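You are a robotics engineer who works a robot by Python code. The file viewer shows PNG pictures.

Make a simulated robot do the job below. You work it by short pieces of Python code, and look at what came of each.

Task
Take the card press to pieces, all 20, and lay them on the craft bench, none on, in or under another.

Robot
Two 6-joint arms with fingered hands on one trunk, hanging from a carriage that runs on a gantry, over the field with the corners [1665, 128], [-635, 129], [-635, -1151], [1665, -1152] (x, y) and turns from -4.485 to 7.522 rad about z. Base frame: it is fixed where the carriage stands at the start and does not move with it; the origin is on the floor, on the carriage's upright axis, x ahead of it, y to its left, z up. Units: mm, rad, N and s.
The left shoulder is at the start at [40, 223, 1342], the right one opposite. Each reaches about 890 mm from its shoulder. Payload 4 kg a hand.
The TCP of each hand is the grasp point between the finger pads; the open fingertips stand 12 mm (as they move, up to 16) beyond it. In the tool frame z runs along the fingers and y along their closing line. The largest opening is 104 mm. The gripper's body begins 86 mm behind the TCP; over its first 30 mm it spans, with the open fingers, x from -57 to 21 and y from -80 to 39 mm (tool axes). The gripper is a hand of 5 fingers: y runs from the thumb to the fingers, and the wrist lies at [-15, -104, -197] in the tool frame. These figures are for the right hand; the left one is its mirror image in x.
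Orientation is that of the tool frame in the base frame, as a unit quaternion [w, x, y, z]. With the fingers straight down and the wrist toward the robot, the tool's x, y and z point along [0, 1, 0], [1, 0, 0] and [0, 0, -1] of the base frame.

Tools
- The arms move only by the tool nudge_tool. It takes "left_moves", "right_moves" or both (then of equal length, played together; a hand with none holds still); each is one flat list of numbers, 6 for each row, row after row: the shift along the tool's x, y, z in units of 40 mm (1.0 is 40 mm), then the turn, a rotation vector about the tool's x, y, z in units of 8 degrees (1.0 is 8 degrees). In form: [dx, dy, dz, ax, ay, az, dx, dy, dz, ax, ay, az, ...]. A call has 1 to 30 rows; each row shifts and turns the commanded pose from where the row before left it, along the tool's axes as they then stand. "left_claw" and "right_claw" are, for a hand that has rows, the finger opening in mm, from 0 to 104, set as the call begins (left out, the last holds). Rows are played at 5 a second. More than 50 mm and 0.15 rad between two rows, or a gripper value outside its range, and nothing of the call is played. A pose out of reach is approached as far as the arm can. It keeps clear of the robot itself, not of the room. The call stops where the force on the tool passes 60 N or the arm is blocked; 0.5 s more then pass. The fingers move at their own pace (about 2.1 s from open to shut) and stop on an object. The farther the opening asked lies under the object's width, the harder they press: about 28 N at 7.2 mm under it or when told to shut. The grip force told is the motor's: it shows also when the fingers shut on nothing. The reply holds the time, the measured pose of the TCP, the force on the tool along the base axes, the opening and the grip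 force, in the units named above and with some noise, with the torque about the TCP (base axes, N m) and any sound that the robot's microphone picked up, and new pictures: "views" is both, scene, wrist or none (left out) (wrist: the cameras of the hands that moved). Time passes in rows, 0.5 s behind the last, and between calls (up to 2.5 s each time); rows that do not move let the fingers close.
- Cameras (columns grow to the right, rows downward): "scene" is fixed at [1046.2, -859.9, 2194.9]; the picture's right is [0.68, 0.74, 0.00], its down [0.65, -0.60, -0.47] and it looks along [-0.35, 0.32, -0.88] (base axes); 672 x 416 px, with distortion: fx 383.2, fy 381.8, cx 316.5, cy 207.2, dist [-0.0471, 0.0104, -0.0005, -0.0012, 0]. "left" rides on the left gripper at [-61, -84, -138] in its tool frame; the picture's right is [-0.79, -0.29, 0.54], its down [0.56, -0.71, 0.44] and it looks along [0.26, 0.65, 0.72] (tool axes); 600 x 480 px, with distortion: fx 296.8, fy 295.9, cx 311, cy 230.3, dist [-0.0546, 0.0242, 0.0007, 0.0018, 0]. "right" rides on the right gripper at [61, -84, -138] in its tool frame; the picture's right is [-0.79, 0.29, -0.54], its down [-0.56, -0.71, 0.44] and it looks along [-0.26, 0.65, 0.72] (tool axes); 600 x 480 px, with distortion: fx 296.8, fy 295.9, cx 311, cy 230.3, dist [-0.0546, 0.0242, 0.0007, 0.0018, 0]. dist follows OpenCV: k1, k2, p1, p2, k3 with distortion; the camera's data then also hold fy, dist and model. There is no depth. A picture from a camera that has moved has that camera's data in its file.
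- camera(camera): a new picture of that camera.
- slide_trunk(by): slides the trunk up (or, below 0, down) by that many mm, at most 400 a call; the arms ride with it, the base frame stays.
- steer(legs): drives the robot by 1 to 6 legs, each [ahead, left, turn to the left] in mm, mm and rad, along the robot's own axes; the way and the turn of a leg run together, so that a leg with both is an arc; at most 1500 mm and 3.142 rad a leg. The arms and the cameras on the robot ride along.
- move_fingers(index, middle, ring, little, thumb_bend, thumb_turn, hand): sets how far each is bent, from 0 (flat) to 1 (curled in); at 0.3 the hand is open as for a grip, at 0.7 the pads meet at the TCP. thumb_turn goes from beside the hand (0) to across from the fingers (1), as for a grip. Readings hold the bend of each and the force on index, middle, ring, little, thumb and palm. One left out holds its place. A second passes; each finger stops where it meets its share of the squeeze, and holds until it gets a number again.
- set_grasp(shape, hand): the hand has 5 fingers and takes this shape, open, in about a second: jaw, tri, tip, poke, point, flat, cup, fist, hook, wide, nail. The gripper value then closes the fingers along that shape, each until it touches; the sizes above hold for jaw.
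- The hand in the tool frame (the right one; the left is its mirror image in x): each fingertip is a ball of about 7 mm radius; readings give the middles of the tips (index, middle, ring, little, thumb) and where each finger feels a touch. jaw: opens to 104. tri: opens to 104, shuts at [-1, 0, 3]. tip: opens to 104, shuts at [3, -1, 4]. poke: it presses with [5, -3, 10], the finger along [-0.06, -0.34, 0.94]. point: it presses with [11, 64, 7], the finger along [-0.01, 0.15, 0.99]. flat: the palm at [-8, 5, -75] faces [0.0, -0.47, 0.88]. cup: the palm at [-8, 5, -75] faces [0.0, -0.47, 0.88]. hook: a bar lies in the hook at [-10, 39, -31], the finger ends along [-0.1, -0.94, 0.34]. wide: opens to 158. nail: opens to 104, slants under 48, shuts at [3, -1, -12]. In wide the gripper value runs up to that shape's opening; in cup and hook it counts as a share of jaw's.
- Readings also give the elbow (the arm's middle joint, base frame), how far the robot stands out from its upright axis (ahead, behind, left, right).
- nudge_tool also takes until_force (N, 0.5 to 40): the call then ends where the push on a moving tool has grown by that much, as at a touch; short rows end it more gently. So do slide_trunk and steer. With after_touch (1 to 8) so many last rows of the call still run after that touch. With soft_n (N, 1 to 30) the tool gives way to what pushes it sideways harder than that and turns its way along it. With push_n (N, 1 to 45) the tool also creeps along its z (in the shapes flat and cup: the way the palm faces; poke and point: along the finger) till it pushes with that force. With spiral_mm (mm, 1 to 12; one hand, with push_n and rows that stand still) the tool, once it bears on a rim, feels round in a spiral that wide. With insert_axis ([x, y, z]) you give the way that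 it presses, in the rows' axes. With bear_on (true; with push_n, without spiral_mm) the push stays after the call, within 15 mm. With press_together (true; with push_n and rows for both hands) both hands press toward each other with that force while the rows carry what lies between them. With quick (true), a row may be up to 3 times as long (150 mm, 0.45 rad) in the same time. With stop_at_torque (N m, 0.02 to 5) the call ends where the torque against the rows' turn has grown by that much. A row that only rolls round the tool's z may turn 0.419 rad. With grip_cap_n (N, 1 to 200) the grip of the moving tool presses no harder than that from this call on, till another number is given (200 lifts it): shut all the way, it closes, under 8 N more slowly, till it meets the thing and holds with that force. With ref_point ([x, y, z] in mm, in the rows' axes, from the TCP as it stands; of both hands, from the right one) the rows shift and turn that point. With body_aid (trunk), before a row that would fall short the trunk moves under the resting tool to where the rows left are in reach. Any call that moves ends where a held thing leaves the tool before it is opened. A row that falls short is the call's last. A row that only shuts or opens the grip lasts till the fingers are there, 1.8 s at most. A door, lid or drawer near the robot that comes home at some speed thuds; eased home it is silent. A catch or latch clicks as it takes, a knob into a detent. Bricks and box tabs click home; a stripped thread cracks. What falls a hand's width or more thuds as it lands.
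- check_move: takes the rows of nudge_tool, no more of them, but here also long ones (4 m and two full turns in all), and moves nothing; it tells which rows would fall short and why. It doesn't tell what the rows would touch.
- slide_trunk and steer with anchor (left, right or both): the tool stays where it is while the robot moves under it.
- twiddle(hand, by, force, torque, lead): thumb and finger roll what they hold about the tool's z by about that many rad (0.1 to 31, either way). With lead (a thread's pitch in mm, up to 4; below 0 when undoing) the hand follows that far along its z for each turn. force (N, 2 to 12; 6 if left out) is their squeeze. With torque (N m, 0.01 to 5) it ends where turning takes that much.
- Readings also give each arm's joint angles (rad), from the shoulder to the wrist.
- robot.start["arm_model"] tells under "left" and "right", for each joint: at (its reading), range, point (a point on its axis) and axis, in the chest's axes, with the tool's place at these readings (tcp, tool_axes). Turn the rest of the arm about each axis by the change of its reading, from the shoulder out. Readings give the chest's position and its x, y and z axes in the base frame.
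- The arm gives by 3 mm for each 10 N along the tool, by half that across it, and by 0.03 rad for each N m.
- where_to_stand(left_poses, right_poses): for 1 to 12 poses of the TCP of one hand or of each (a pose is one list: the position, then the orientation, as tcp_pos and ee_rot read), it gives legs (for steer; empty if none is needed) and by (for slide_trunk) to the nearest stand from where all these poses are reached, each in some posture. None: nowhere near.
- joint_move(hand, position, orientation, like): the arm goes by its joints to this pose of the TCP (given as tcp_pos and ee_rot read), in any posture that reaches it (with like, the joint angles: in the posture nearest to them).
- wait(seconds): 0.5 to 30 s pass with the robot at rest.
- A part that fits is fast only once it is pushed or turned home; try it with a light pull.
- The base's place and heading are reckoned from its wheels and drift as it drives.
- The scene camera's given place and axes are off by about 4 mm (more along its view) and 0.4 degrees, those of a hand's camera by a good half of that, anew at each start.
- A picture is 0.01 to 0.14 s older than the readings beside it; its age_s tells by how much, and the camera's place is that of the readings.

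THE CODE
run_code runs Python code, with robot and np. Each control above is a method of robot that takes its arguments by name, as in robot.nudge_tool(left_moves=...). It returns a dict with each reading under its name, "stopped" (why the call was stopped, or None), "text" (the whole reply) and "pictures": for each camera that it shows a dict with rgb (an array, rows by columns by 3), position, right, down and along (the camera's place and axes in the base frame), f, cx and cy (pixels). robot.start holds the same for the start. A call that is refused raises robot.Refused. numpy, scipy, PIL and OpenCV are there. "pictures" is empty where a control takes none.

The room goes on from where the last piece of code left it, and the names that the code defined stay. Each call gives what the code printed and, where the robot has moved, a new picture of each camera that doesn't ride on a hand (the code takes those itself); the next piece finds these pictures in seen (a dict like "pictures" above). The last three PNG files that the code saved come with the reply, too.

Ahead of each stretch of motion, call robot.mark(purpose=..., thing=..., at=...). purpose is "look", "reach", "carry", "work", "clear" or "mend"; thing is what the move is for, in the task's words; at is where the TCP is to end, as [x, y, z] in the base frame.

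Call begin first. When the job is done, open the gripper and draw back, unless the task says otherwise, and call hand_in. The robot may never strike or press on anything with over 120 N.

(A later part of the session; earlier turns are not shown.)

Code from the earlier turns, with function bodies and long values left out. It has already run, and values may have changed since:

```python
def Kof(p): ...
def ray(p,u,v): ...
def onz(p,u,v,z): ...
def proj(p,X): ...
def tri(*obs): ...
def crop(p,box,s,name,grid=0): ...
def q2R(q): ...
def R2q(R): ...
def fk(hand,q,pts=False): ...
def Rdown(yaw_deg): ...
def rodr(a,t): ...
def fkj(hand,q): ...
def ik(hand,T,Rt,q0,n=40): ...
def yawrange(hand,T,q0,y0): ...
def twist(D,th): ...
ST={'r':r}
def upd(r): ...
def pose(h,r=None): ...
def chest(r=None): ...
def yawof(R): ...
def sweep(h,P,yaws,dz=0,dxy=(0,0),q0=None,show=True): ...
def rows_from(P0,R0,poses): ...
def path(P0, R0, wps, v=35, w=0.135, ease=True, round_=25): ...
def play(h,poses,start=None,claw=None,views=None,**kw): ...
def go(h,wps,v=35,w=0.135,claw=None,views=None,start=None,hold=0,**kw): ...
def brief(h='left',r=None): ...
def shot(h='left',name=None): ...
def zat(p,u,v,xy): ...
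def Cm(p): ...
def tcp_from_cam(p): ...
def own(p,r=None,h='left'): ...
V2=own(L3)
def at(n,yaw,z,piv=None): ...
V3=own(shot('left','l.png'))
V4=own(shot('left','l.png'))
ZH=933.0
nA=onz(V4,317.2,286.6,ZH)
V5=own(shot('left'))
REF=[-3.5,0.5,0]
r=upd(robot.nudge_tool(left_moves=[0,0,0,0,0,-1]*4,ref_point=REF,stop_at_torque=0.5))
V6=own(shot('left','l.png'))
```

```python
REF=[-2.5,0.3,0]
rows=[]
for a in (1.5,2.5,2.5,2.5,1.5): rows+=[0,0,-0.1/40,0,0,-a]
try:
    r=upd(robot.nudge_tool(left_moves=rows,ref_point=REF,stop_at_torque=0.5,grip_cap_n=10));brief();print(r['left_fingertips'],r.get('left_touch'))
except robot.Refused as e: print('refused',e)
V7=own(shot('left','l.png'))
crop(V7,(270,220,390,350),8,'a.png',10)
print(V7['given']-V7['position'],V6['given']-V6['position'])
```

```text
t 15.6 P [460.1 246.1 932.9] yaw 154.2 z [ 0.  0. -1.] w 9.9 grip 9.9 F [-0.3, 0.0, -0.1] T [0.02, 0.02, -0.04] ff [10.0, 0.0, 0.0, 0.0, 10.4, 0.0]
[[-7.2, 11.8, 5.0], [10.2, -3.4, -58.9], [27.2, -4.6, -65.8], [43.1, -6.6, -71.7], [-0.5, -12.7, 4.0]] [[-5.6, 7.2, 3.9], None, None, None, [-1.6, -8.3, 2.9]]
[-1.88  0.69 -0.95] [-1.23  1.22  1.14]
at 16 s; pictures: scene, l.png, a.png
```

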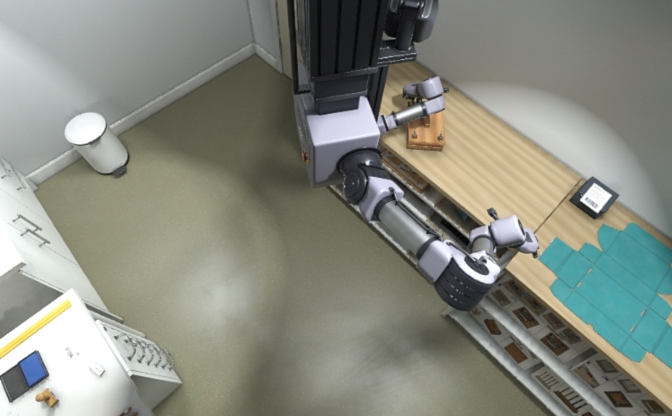

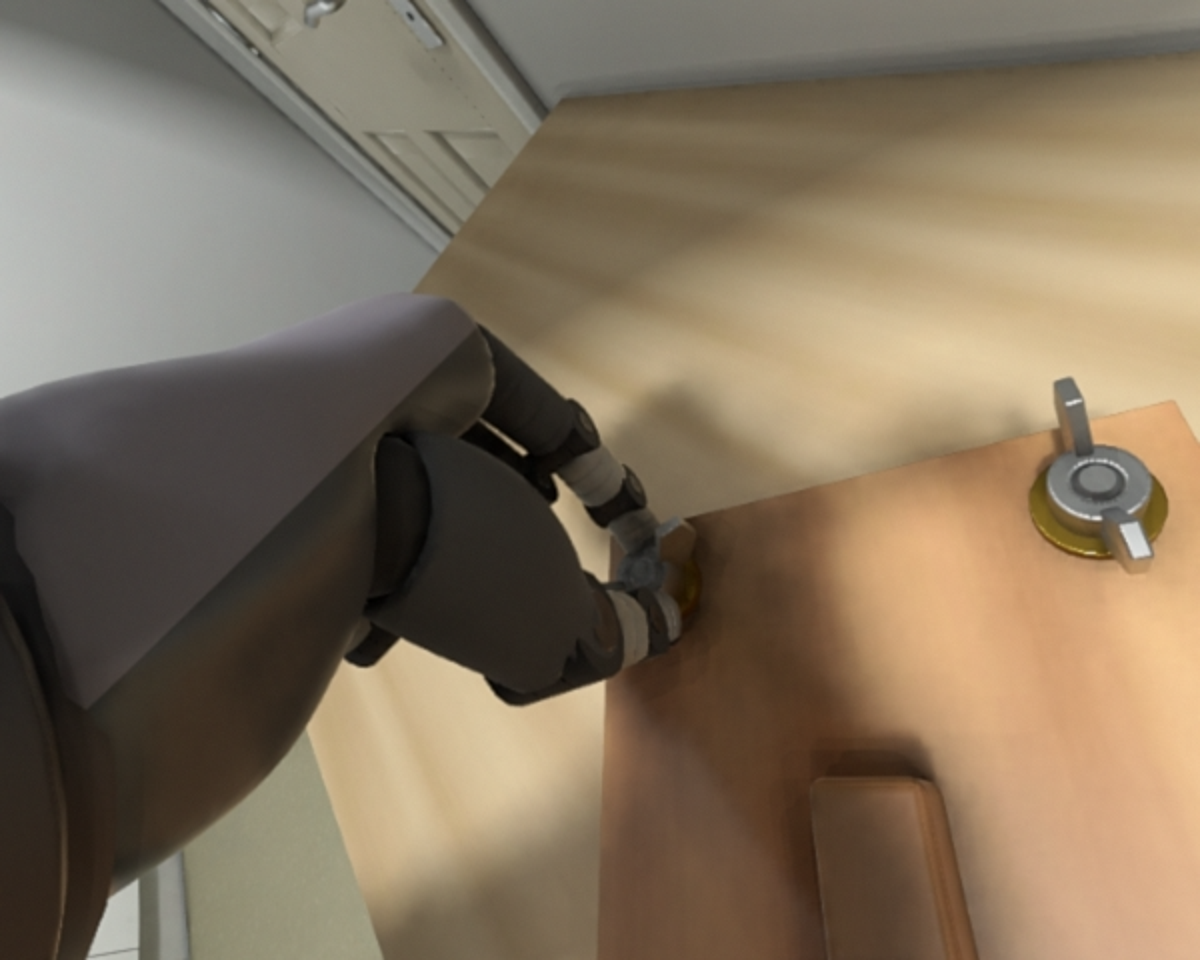

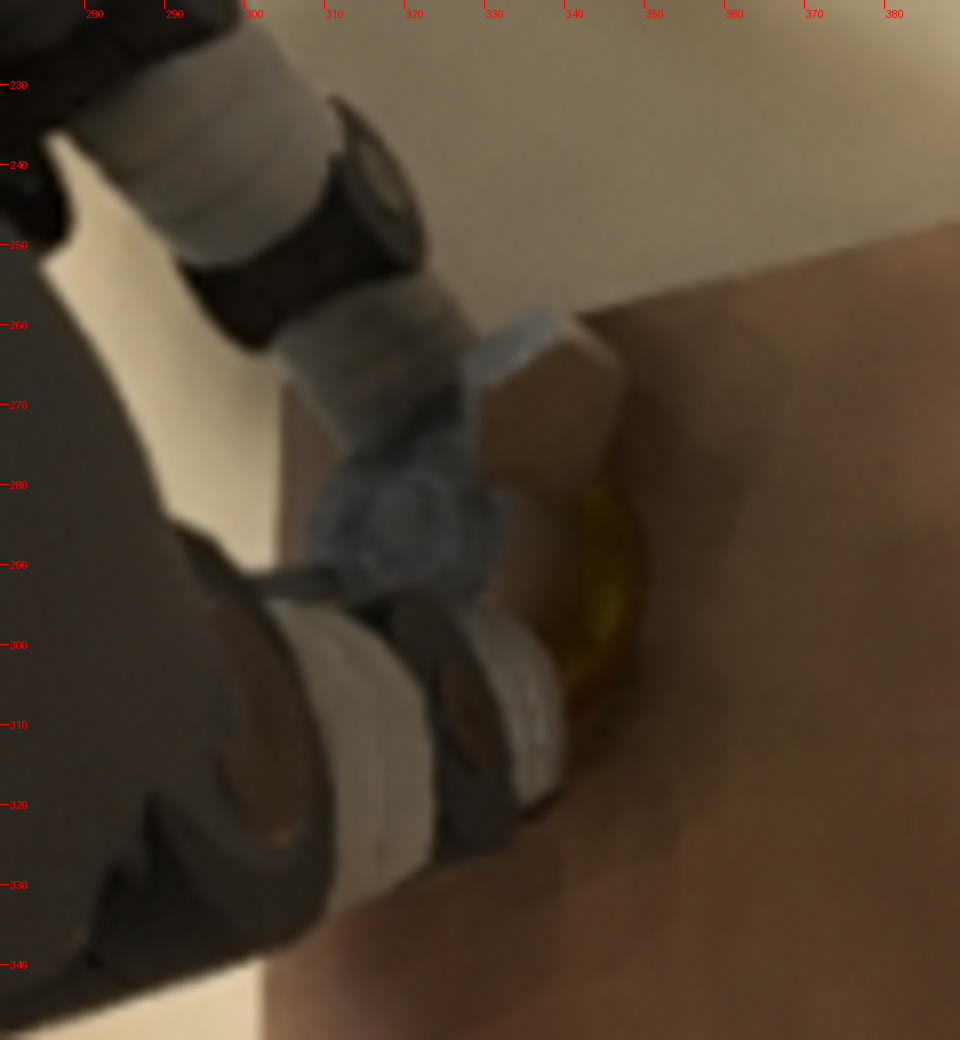

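```python
def roll_rows(angs,dz=0):
    rows=[];tot=sum(abs(a) for a in angs)
    for a in angs: rows+=[0,0,-(dz*abs(a)/tot)/40,0,0,-a/8]   # + = counter-clockwise from above, dz up
    return [float(x) for x in rows]
BACK=[-2,-5,-10,-18,-23.5,-23.5,-23.5,-23.5,-23.5,-18,-9.5]
print(sum(BACK))
def swing_back(dz=0,angs=BACK):
    return upd(robot.nudge_tool(left_moves=roll_rows(angs,dz),left_claw=54.,ref_point=REF))
REF=[-3.0,0.0,0]
r=swing_back();brief();print(r['left_fingertips'],r.get('left_touch'))
V8=own(shot('left','l.png'))
crop(V8,(270,220,390,350),8,'a.png',10)
```

```text
-180.0
t 18.2 P [460.2 253.  933. ] yaw -26.1 z [ 0.  0. -1.] w 54.8 grip 0.0 F [-0.3, 0.5, 0.0] T [-0.02, -0.02, 0.0] ff [0.1, 0.1, 0.0, 0.1, 0.0, 0.1]
[[-8.3, 32.9, 3.5], [9.7, -4.0, -47.0], [26.8, -6.6, -54.7], [41.8, -9.8, -62.0], [-0.6, -35.1, 2.8]] None
at 18 s; pictures: scene, l.png, a.png
```

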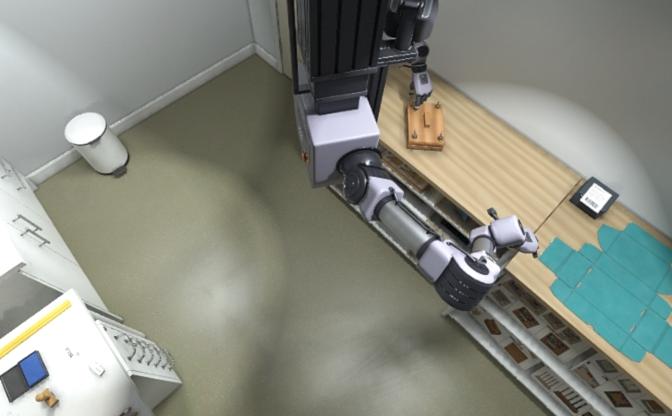

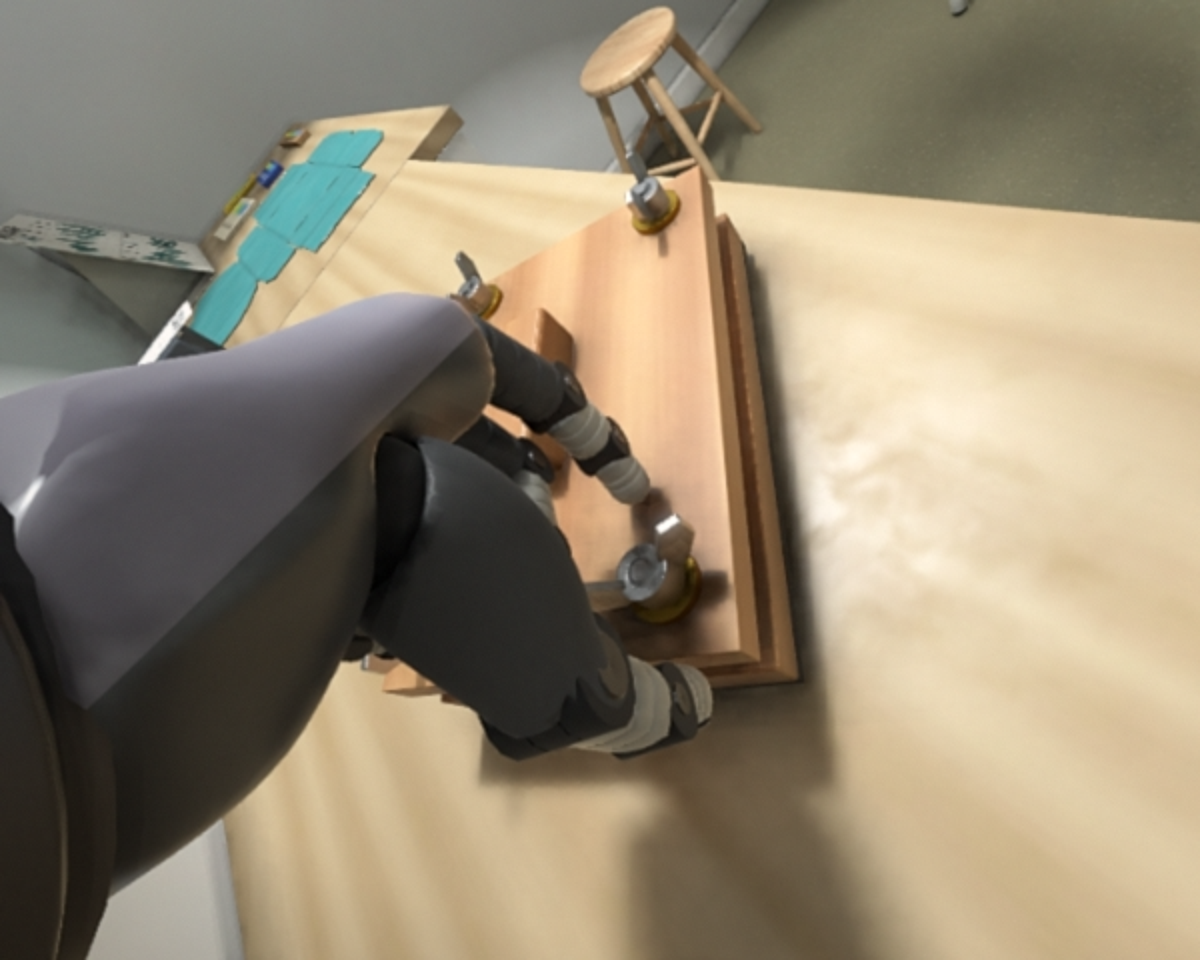

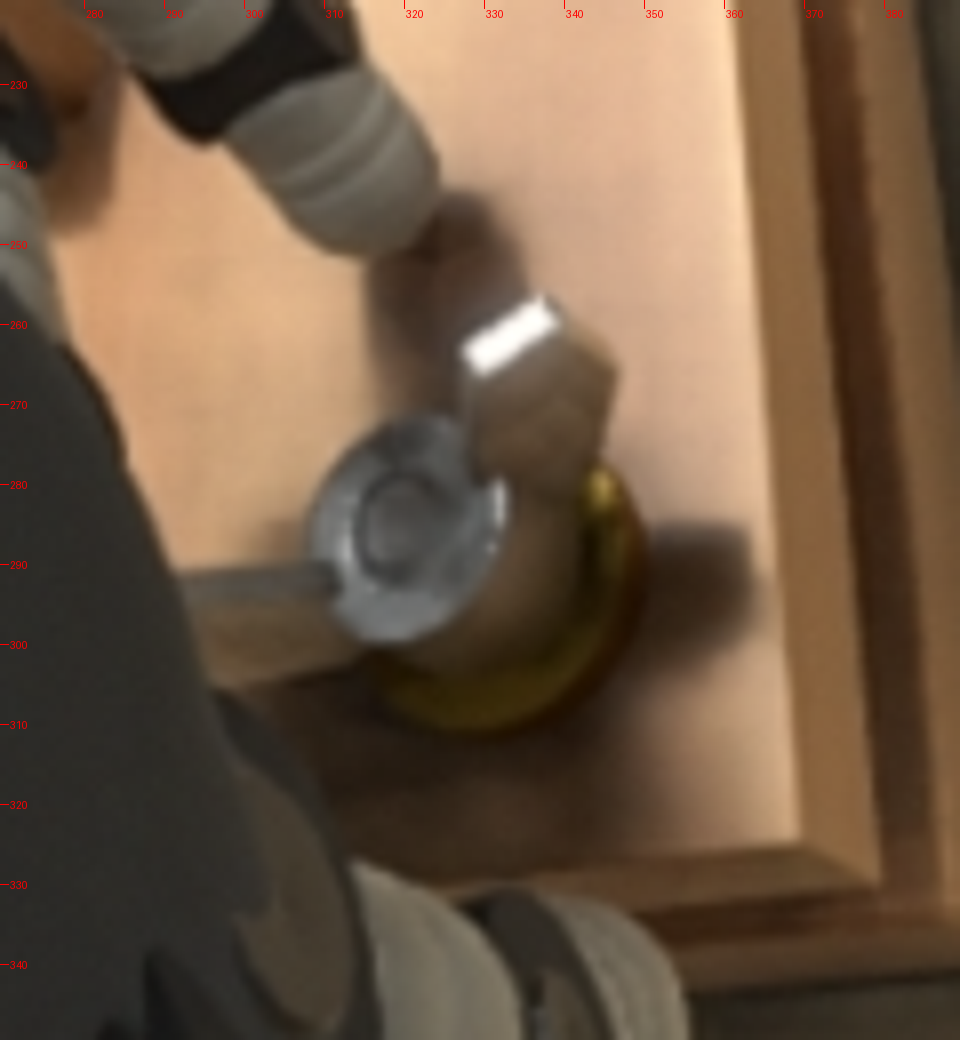

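```python
FWD=[6,14,22,23.5,23.5,23.5,23.5,22,15,7];print(sum(FWD))
def turn(dz=0.6,angs=FWD,pre=4):
    rows=[0.]*(6*pre)+roll_rows(angs,dz)
    return upd(robot.nudge_tool(left_moves=rows,left_claw=0.,ref_point=REF,grip_cap_n=10,stop_at_torque=0.4))
r=turn();brief();print(r['left_fingertips'],r.get('left_touch'))
V9=own(shot('left'));crop(V9,(270,220,390,350),8,'b.png',10)
def sounds(r): return {k:v for k,v in r.items() if 'sound' in k or 'heard' in k}
print(sounds(r),list(r.keys()))
```

```text
180.0
t 22.9 P [457.4 245.9 935.4] yaw 154.0 z [-0.  0. -1.] w 10.6 grip 10.3 F [-1.0, 1.8, 0.0] T [0.04, -0.03, -0.01] ff [11.2, 0.0, 0.0, 0.0, 10.2, 0.1]
[[-5.7, 10.8, 4.1], [10.1, -1.5, -59.0], [27.2, -4.3, -65.8], [43.1, -6.9, -71.1], [0.0, -13.7, 2.5]] [[-4.9, 7.5, 4.2], None, None, None, [-1.8, -8.1, 3.4]]
{} ['stopped', 'text', 'time_s', 'left_tcp_pos', 'left_ee_rot', 'left_ft_force', 'left_wrist_torque', 'left_width', 'left_finger_force', 'left_shape', 'left_bend', 'left_finger forces', 'left_fingertips', 'left_touch', 'left_joint angles', 'left_elbow', 'right_tcp_pos', 'right_ee_rot', 'right_ft_force', 'right_wrist_torque', 'right_width', 'right_finger_force', 'right_shape', 'right_bend', 'right_finger forces', 'right_fingertips', 'right_joint angles', 'right_elbow', "left joints allow a turn about the tool's z of", 'trunk travel left (down, up)', 'robot x, y, heading', 'stands out', 'chest position', 'chest axes', 'pictures']
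at 23 s; pictures: scene, b.png
```

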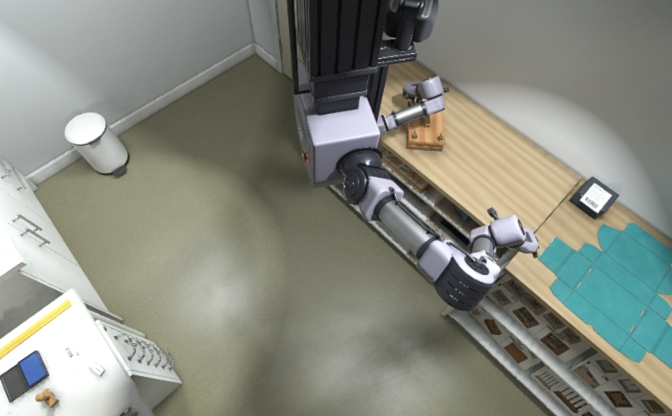

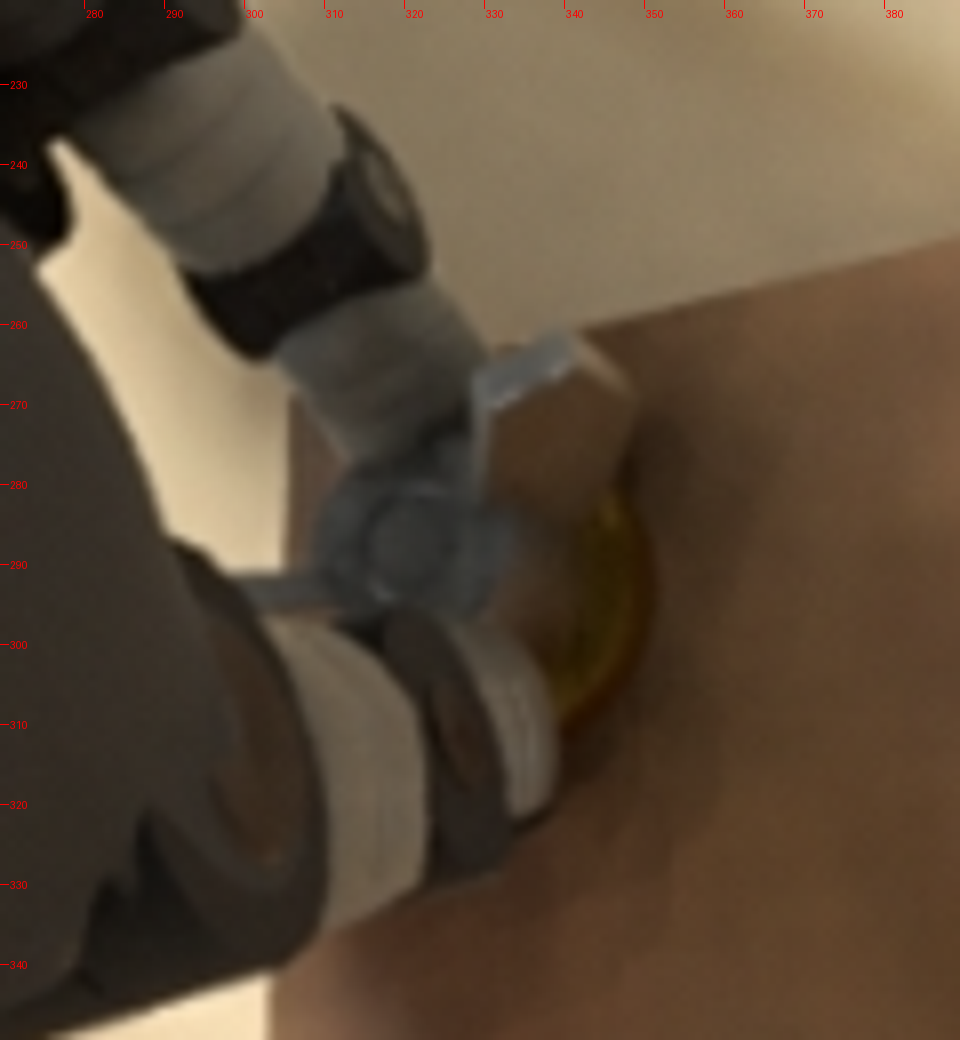

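```python
print(r["left joints allow a turn about the tool's z of"])
r=swing_back();brief()
V10=own(shot('left'));crop(V10,(290,245,370,325),12,'b.png',10)
crop(V8,(290,245,370,325),12,'a.png',10)
r=turn(pre=3);brief();print(r['left_fingertips'],r.get('left_touch'))
r=swing_back();brief()
V11=own(shot('left'));crop(V11,(290,245,370,325),12,'c.png',10)
for V in (V8,V10,V11): print(V['tcp'],tcp_from_cam(dict(V,position=V['given'],right=V['gC'][:,0],down=V['gC'][:,1],along=V['gC'][:,2]))[0])
```

```text
[3.316, -0.175]
t 25.5 P [460.1 252.  933.4] yaw -26.0 z [-0.  0. -1.] w 54.0 grip 0.1 F [-0.3, 0.3, -0.2] T [0.0, 0.0, -0.03] ff [0.1, 0.0, 0.0, 0.0, 0.0, 0.0]
t 30.3 P [457.6 247.3 934.6] yaw 154.0 z [ 0.  0. -1.] w 11.3 grip 4.2 F [-1.7, -0.3, -0.4] T [0.07, 0.0, -0.05] ff [5.6, 0.0, 0.0, 0.1, 5.1, 0.1]
[[-6.0, 11.2, 3.6], [9.6, -1.7, -58.4], [27.7, -5.4, -65.4], [42.9, -6.1, -70.8], [0.1, -13.8, 3.0]] [[-4.3, 6.7, 4.1], None, None, None, [-1.3, -8.9, 3.1]]
t 33.0 P [461.7 251.7 934.6] yaw -26.2 z [-0.    0.01 -1.  ] w 52.3 grip 0.0 F [-0.5, 0.6, -1.0] T [0.03, -0.01, 0.02] ff [0.1, 0.0, 0.0, 0.0, 0.0, 0.0]
[460.2 253.  933. ] [461.55 253.02 934.23]
[460.1 252.  933.4] [460.6  251.82 932.55]
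[461.7 251.7 934.6] [461.78 251.51 935.5 ]
at 33 s; pictures: scene, b.png, a.png, c.png
```

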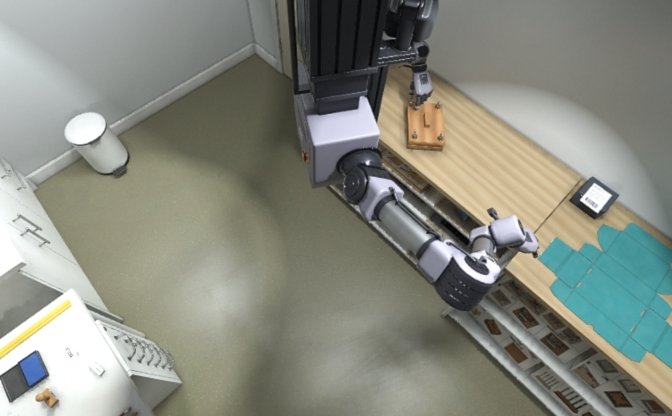

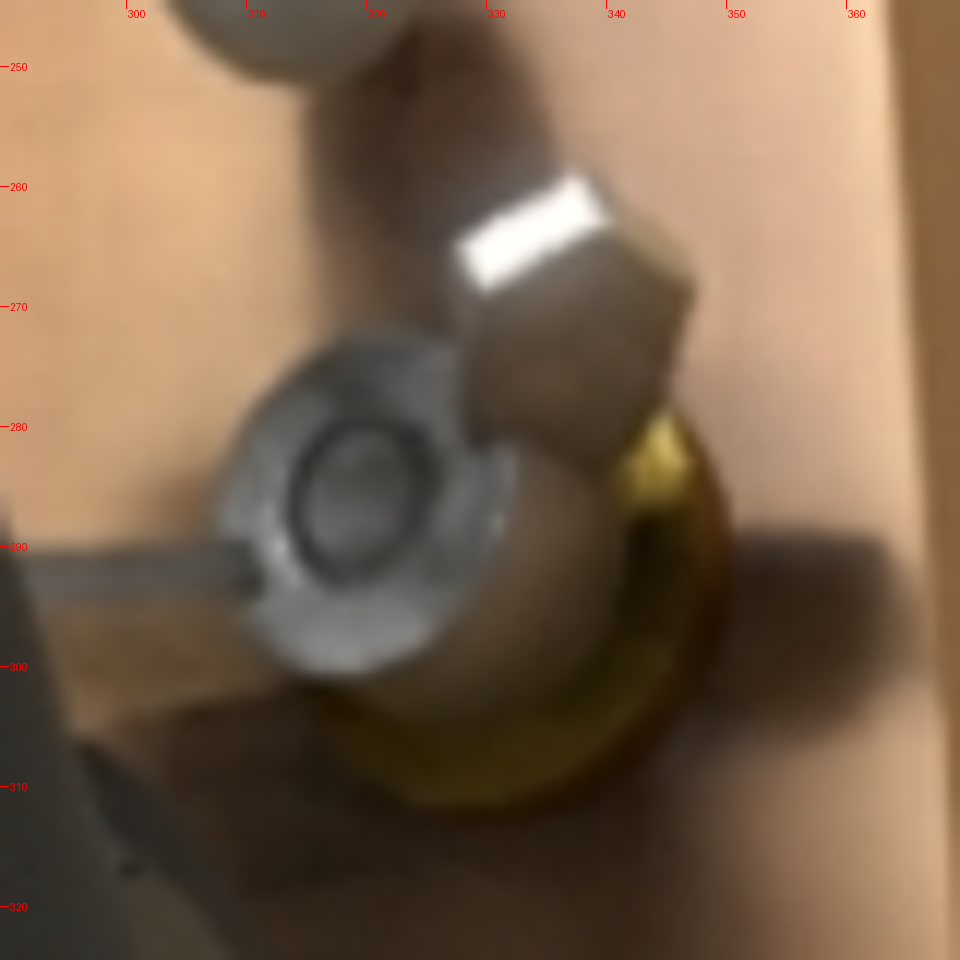

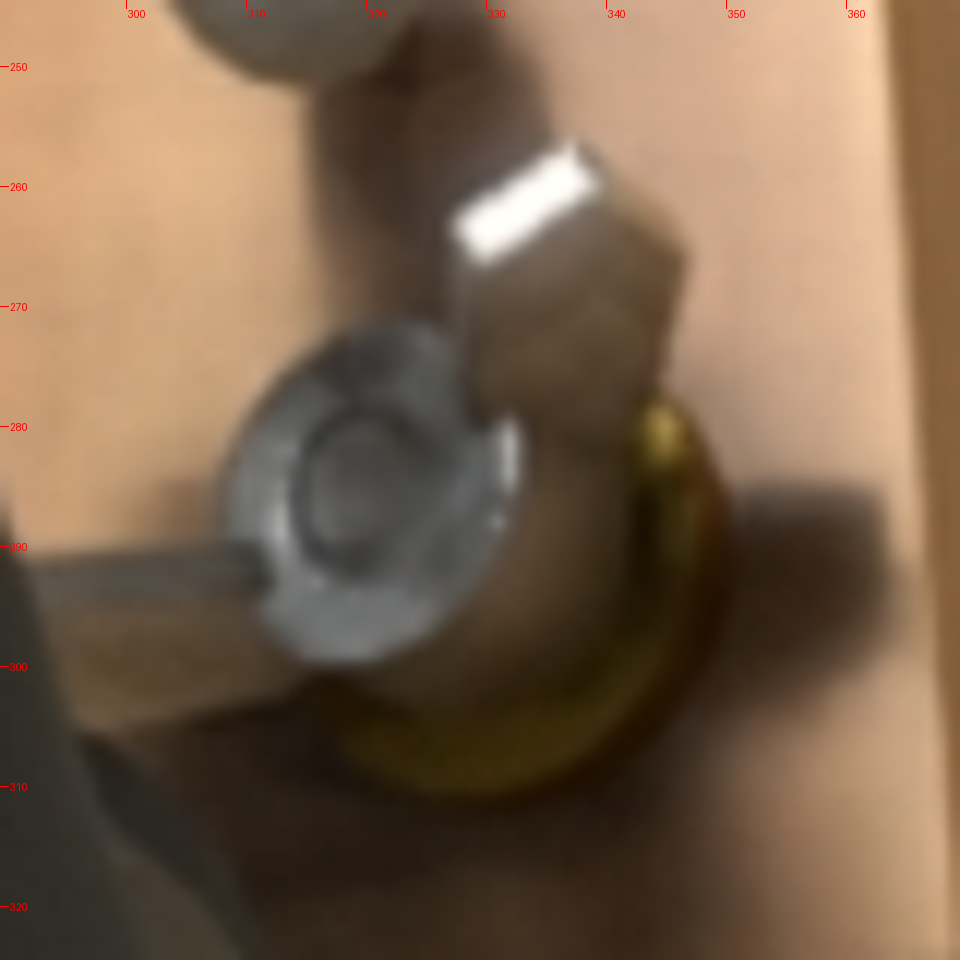

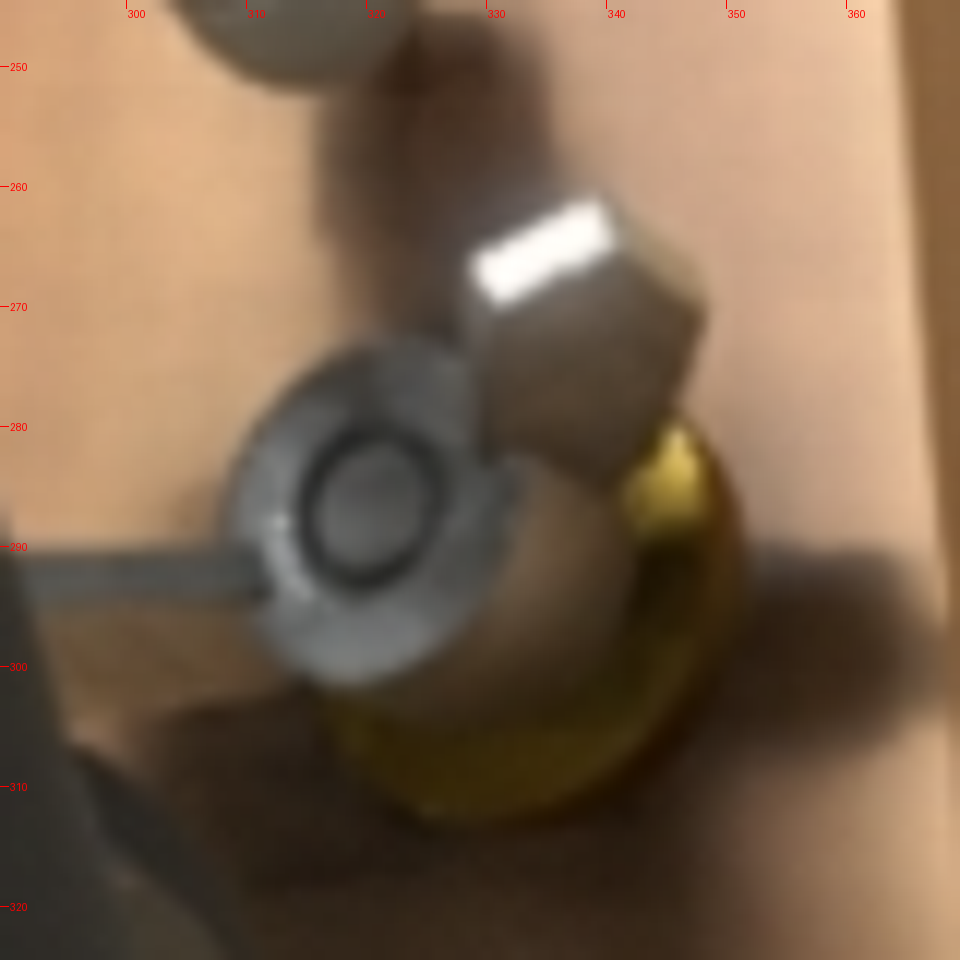

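```python
def onplane(p,u,v,X0,n):
    o,d=ray(p,u,v);return o+d*((np.array(X0)-o)@n)/(d@n)
C0=onz(V2,491.5,92.8,ZH);print('C',C0)
B0=onz(V7,549.3,240.5,ZH);print('B',B0,onz(V6,333.5,145,ZH),onz(V2,322.5,216,ZH))
D0=onz(V8,323.5,96,ZH);print('D',D0)
ax=np.array([np.cos(np.radians(-47.5)),np.sin(np.radians(-47.5)),0]);nx=np.array([-ax[1],ax[0],0])
for uv in [(512.3,66.5),(504.5,71.2),(514.7,76),(505.5,92),(498.5,87),(474.5,93),(467.5,99.5),(468.5,107),(481,109.5)]:
    X=onplane(V2,*uv,C0-1.5*nx,nx);print(uv,round((X-C0)@ax,1),round(X[2]-ZH,1))
A4=onz(V4,316.2,285.9,ZH)
for uv in [(334.7,260.5),(324.7,267),(342.7,266.5),(339.5,279),(325,281)]:
    X=onplane(V4,*uv,A4-1.5*nx,nx);print(uv,round((X-A4)@ax,1),round(X[2]-ZH,1))
crop(V7,(505,180,595,295),9,'a.png',10)
crop(V8,(290,60,380,140),10,'b.png',10)
```

```text
C [659.83 193.08 933.  ]
B [540.65 322.79 933.  ] [541.23 321.64 933.  ] [539.12 322.37 933.  ]
D [574.28 120.21 933.  ]
(512.3, 66.5) 18.0 12.1
(504.5, 71.2) 11.5 13.0
(514.7, 76) 19.4 1.7
(505.5, 92) 10.7 -7.6
(498.5, 87) 5.4 2.3
(474.5, 93) -14.5 13.0
(467.5, 99.5) -21.0 11.7
(468.5, 107) -21.6 3.9
(481, 109.5) -11.8 -7.7
(334.7, 260.5) 19.4 10.9
(324.7, 267) 13.1 11.7
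(342.7, 266.5) 19.3 1.9
(339.5, 279) 12.1 -6.4
(325, 281) 6.3 0.9
at 33 s; pictures: a.png, b.png
```

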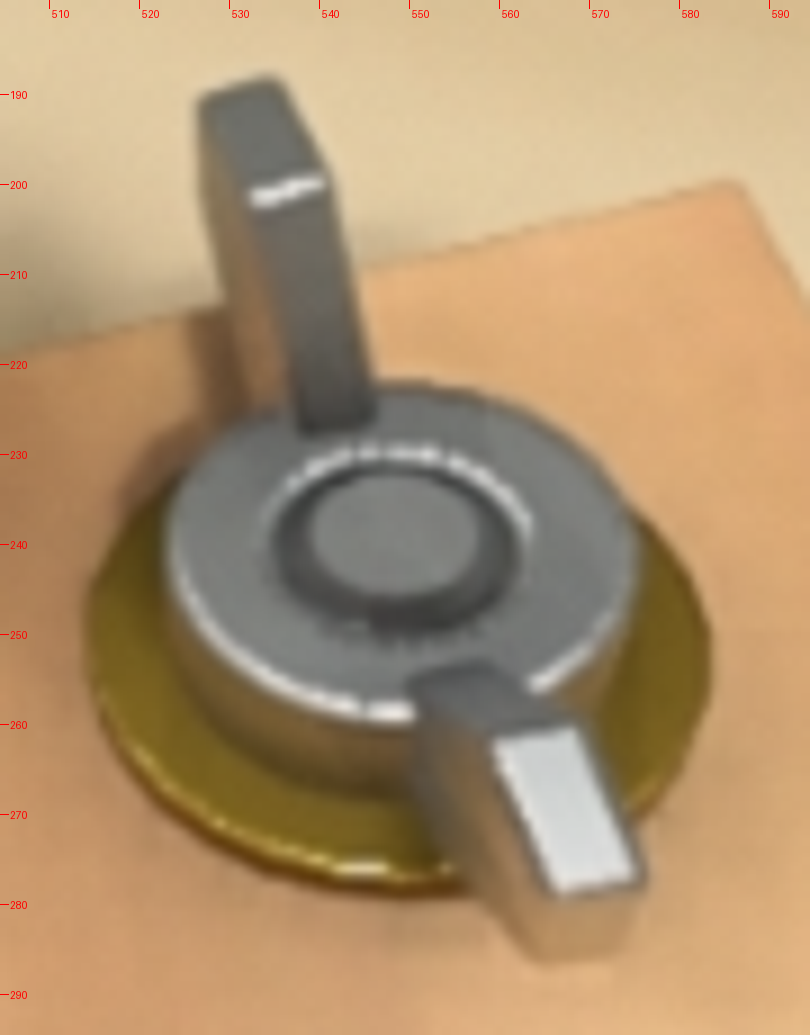

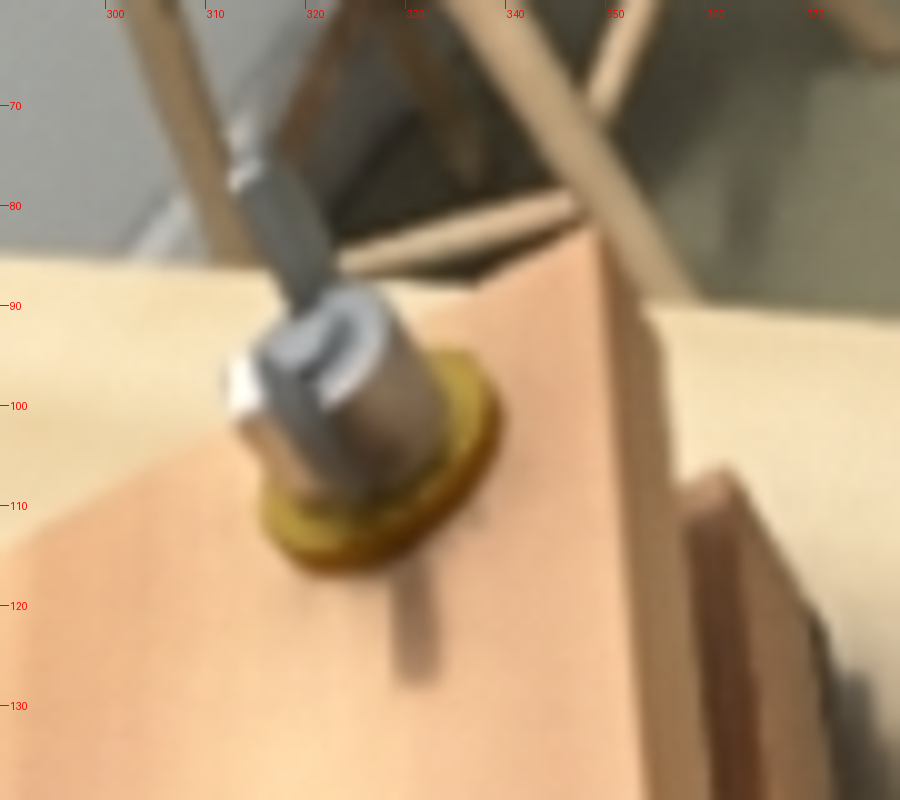

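```python
from PIL import ImageDraw
def circ(c,z,r,n=48):
    a=np.linspace(0,2*np.pi,n+1);return np.stack([c[0]+r*np.cos(a),c[1]+r*np.sin(a),np.full(n+1,z)],1)
def overlay(V,box,s,name,curves,grid=10):
    im=crop(V,box,s,name,grid);d=ImageDraw.Draw(im)
    for X,col in curves:
        uv=proj(V,X);pts=[((u-box[0]+.5)*s,(v-box[1]+.5)*s) for u,v in uv]
        if len(pts)==1: d.ellipse([pts[0][0]-3,pts[0][1]-3,pts[0][0]+3,pts[0][1]+3],fill=col)
        else: d.line(pts,fill=col,width=1)
    im.save(name)
A4=onz(V4,316.3,285.8,ZH)
overlay(V4,(285,245,365,325),12,'a.png',[(circ(A4,ZH,8),'red'),(circ(A4,ZH-11,8),'lime'),(circ(A4,ZH-11,11),'cyan'),(circ(A4,ZH-14,11),'blue'),(circ(A4,ZH+1.5,3),'yellow')])
C2=onz(V2,491.5,92.8,ZH)
overlay(V2,(460,55,525,120),14,'b.png',[(circ(C2,ZH,8),'red'),(circ(C2,ZH-11,8),'lime'),(circ(C2,ZH-11,11),'cyan'),(circ(C2,ZH-14,11),'blue'),(circ(C2,ZH+1.5,3),'yellow')])
```

```text
at 33 s; pictures: a.png, b.png
```

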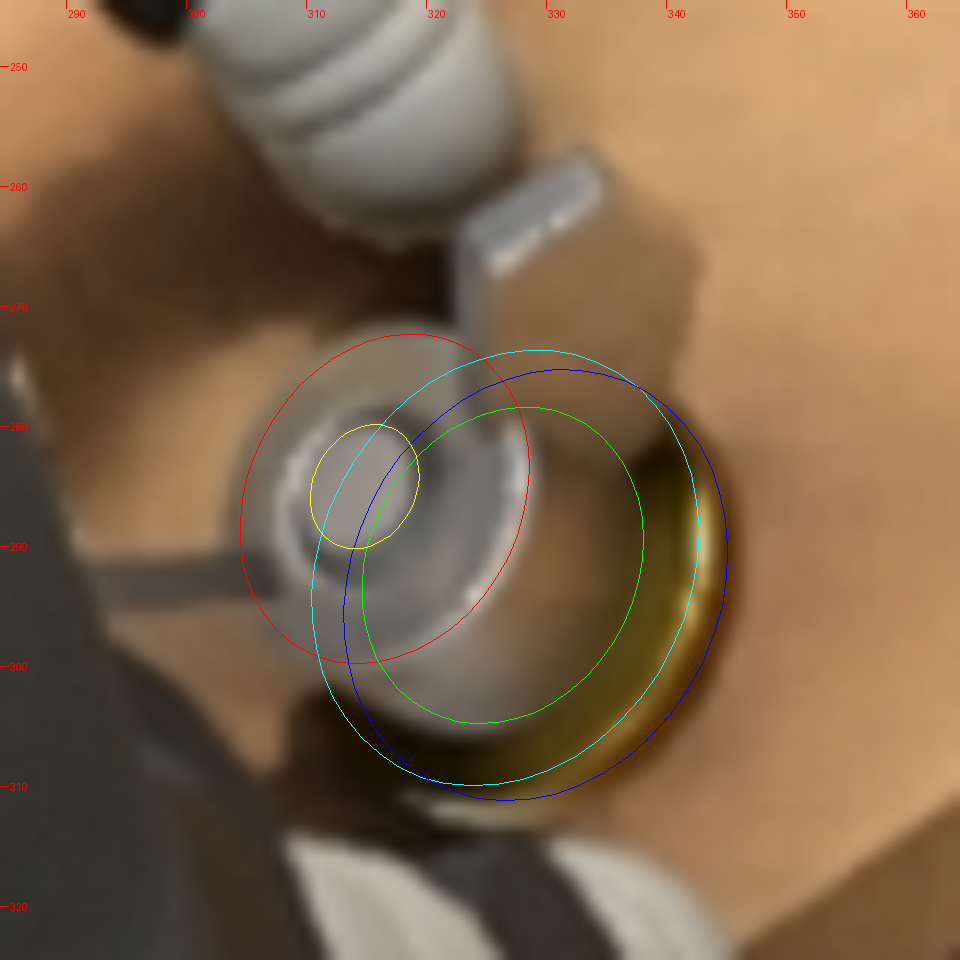

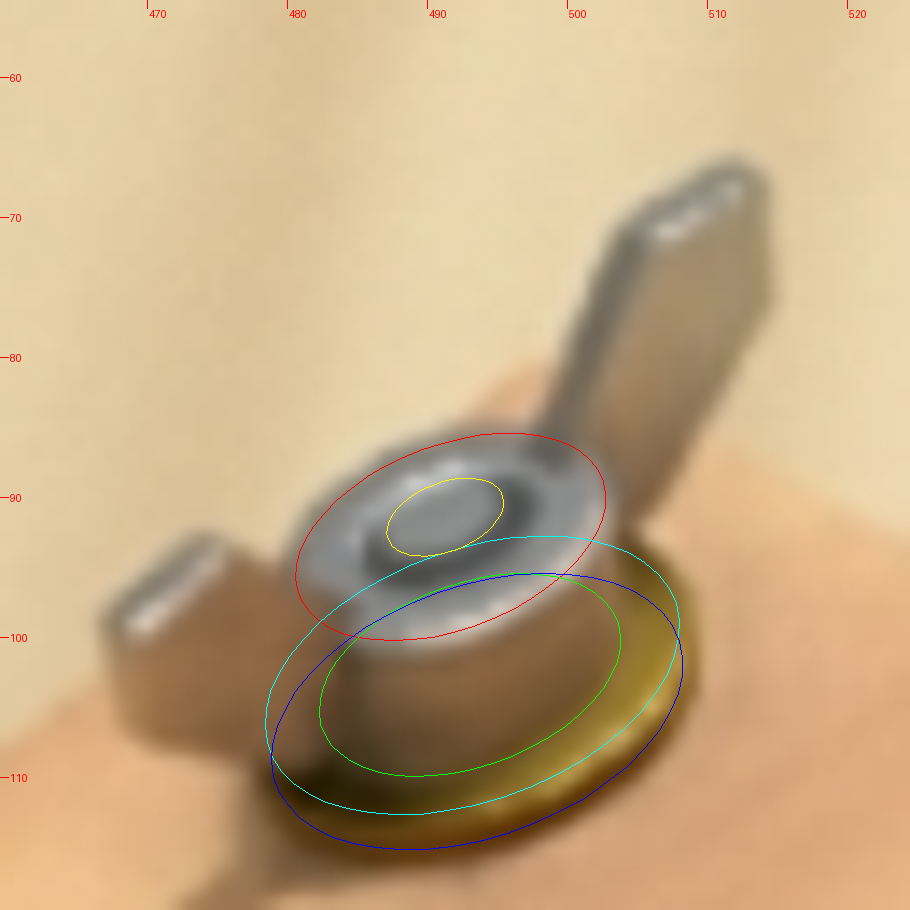

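```python
# commanded pose is tracked by myself from here on (rows are relative to it)
R_=Rdown(-26.1)
CMD={'P':np.array([460.7,252.2,934.2]),'R':R_}
IDXT=np.array([-8.4,32.5,3.5])
nA=CMD['P']+R_@np.array([-3.5,0.5,0]);print(nA)
def cplay(poses,**kw):
    r=play('left',poses,(CMD['P'],CMD['R']),**kw)
    if r.get('stopped'): CMD['P'],CMD['R']=pose('left')
    else: CMD['P'],CMD['R']=np.array(poses[-1][0],float),poses[-1][1]
    return r
def fpose(n,ang,rad,zball,R):
    a=np.radians(ang);return np.array([n[0]+rad*np.cos(a),n[1]+rad*np.sin(a),zball])-R@IDXT,R
f=CMD['P']+R_@IDXT-nA;a0=np.degrees(np.arctan2(f[1],f[0]));print(a0,np.hypot(f[0],f[1]))
turnsA=1.32
zb=lambda t: ZH+1.25*t+5.5
poses=[fpose(nA,a0+12,27,zb(turnsA)-4,R_),fpose(nA,a0+40,20,zb(turnsA),R_),fpose(nA,38,18.3,zb(turnsA),R_)]
for i in range(1,25): poses.append(fpose(nA,38+30*i,18.3,zb(turnsA+i/12),R_))
print(robot.check_move(left_moves=rows_from(CMD['P'],CMD['R'],poses))['text'][:200])
robot.mark(purpose='work',thing='wing nut',at=[float(x) for x in poses[-1][0]])
r=cplay(poses);brief();print(r['left_fingertips'],r.get('left_touch'))
V12=own(shot('left','l.png'));crop(V12,(260,200,380,320),8,'a.png',10)
```

```text
[459.61 248.84 934.2 ]
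-34.80579417657639 32.37298256262468
every row is in reach
left fingertips at the last pose, as now bent (base frame): [[475.0, 259.0, 941.0], [450.0, 292.0, 993.0], [454.0, 308.0, 1001.0], [459.0, 323.0, 1008.0], [417.0, 297.0, 943.0]]
t 38.8 P [449.3 280.8 945.2] yaw -26.0 z [-0. -0. -1.] w 59.8 grip 0.1 F [1.9, -0.9, 0.0] T [0.02, -0.02, 0.01] ff [2.2, 0.1, 0.1, 0.0, 0.0, 0.1]
[[-7.9, 36.9, 3.7], [10.2, -4.3, -46.8], [26.1, -7.1, -54.6], [41.7, -9.5, -62.8], [-0.7, -35.4, 2.8]] [[-7.5, 31.0, 5.3], None, None, None, None]
at 39 s; pictures: scene, l.png, a.png
```

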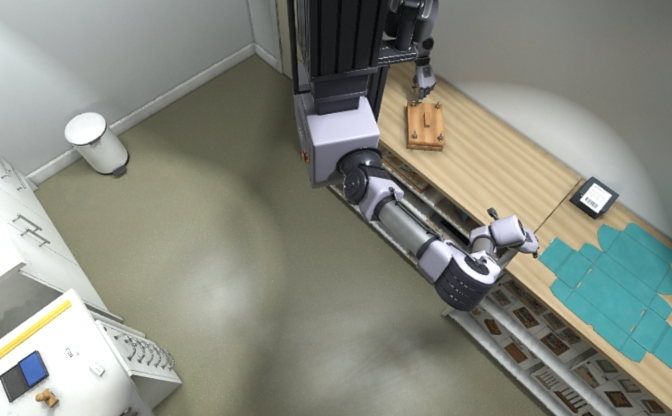

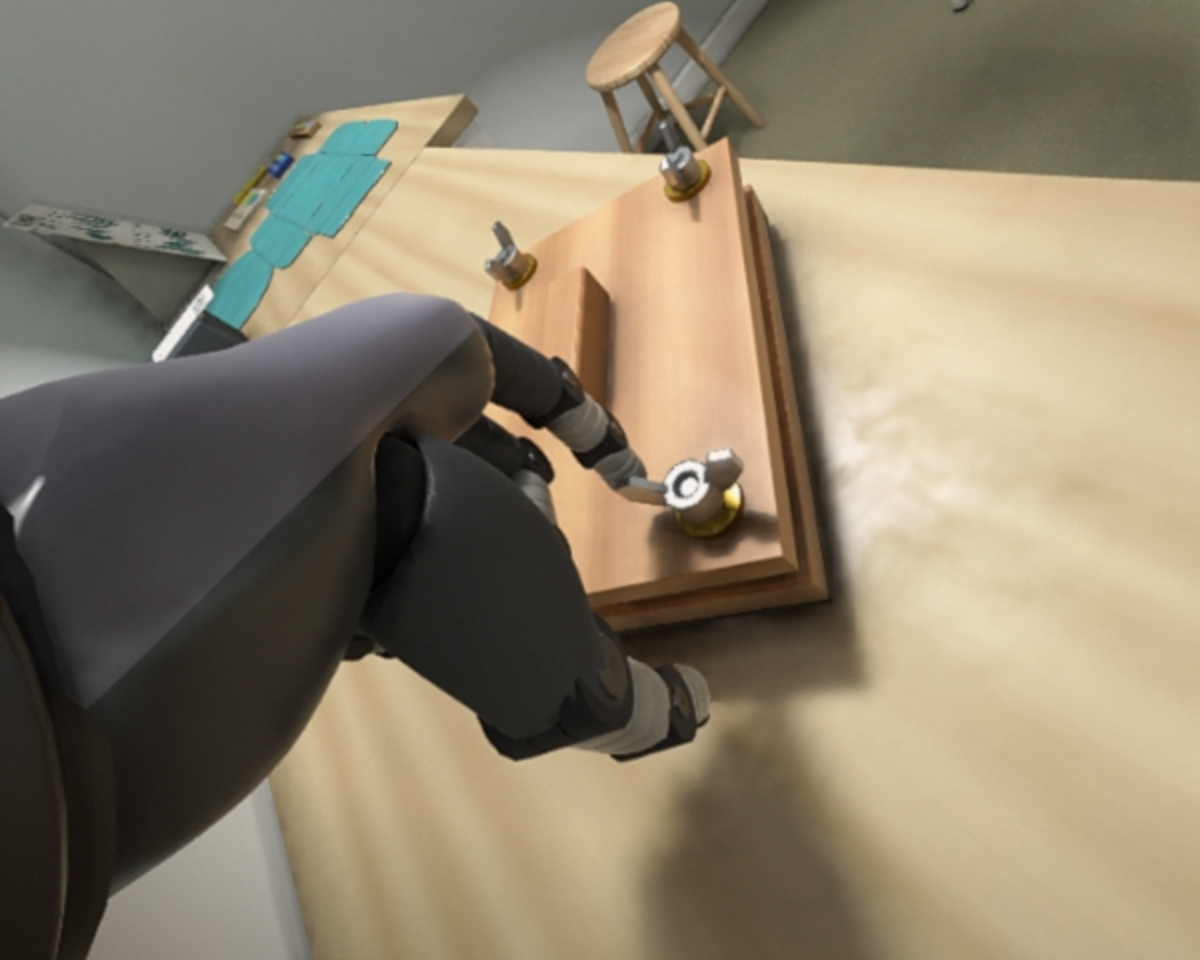

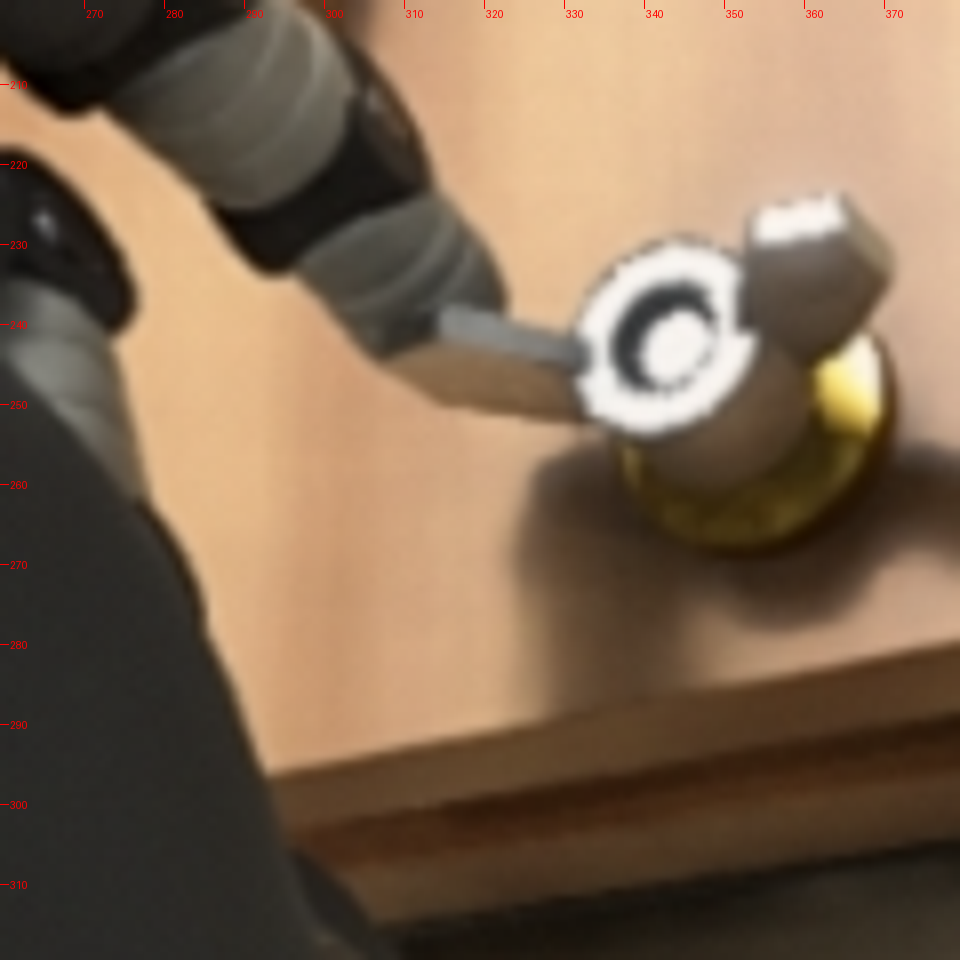

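```python
def nutmodel(c,rise): return [(circ(c,ZH+rise,8.5),'red'),(circ(c,ZH-11+rise,8.5),'lime'),(circ(c,ZH-11,11.5),'cyan'),(circ(c,ZH-14,11.5),'blue'),(circ(c,ZH+1.5,3),'yellow')]
c12=onz(V12,342.7,241.8,ZH+4.1);print(c12,nA, onz(V11,319.9,286.5,ZH+1.6))
overlay(V12,(305,205,385,285),12,'a.png',nutmodel(c12,4.1))
print(onz(V12,339.5,81,ZH),onz(V11,323.5,96,ZH))
```

```text
[460.47 247.97 937.1 ] [459.61 248.84 934.2 ] [461.3  248.54 934.6 ]
[576.25 119.4  933.  ] [576.42 118.26 933.  ]
at 39 s; pictures: a.png
```

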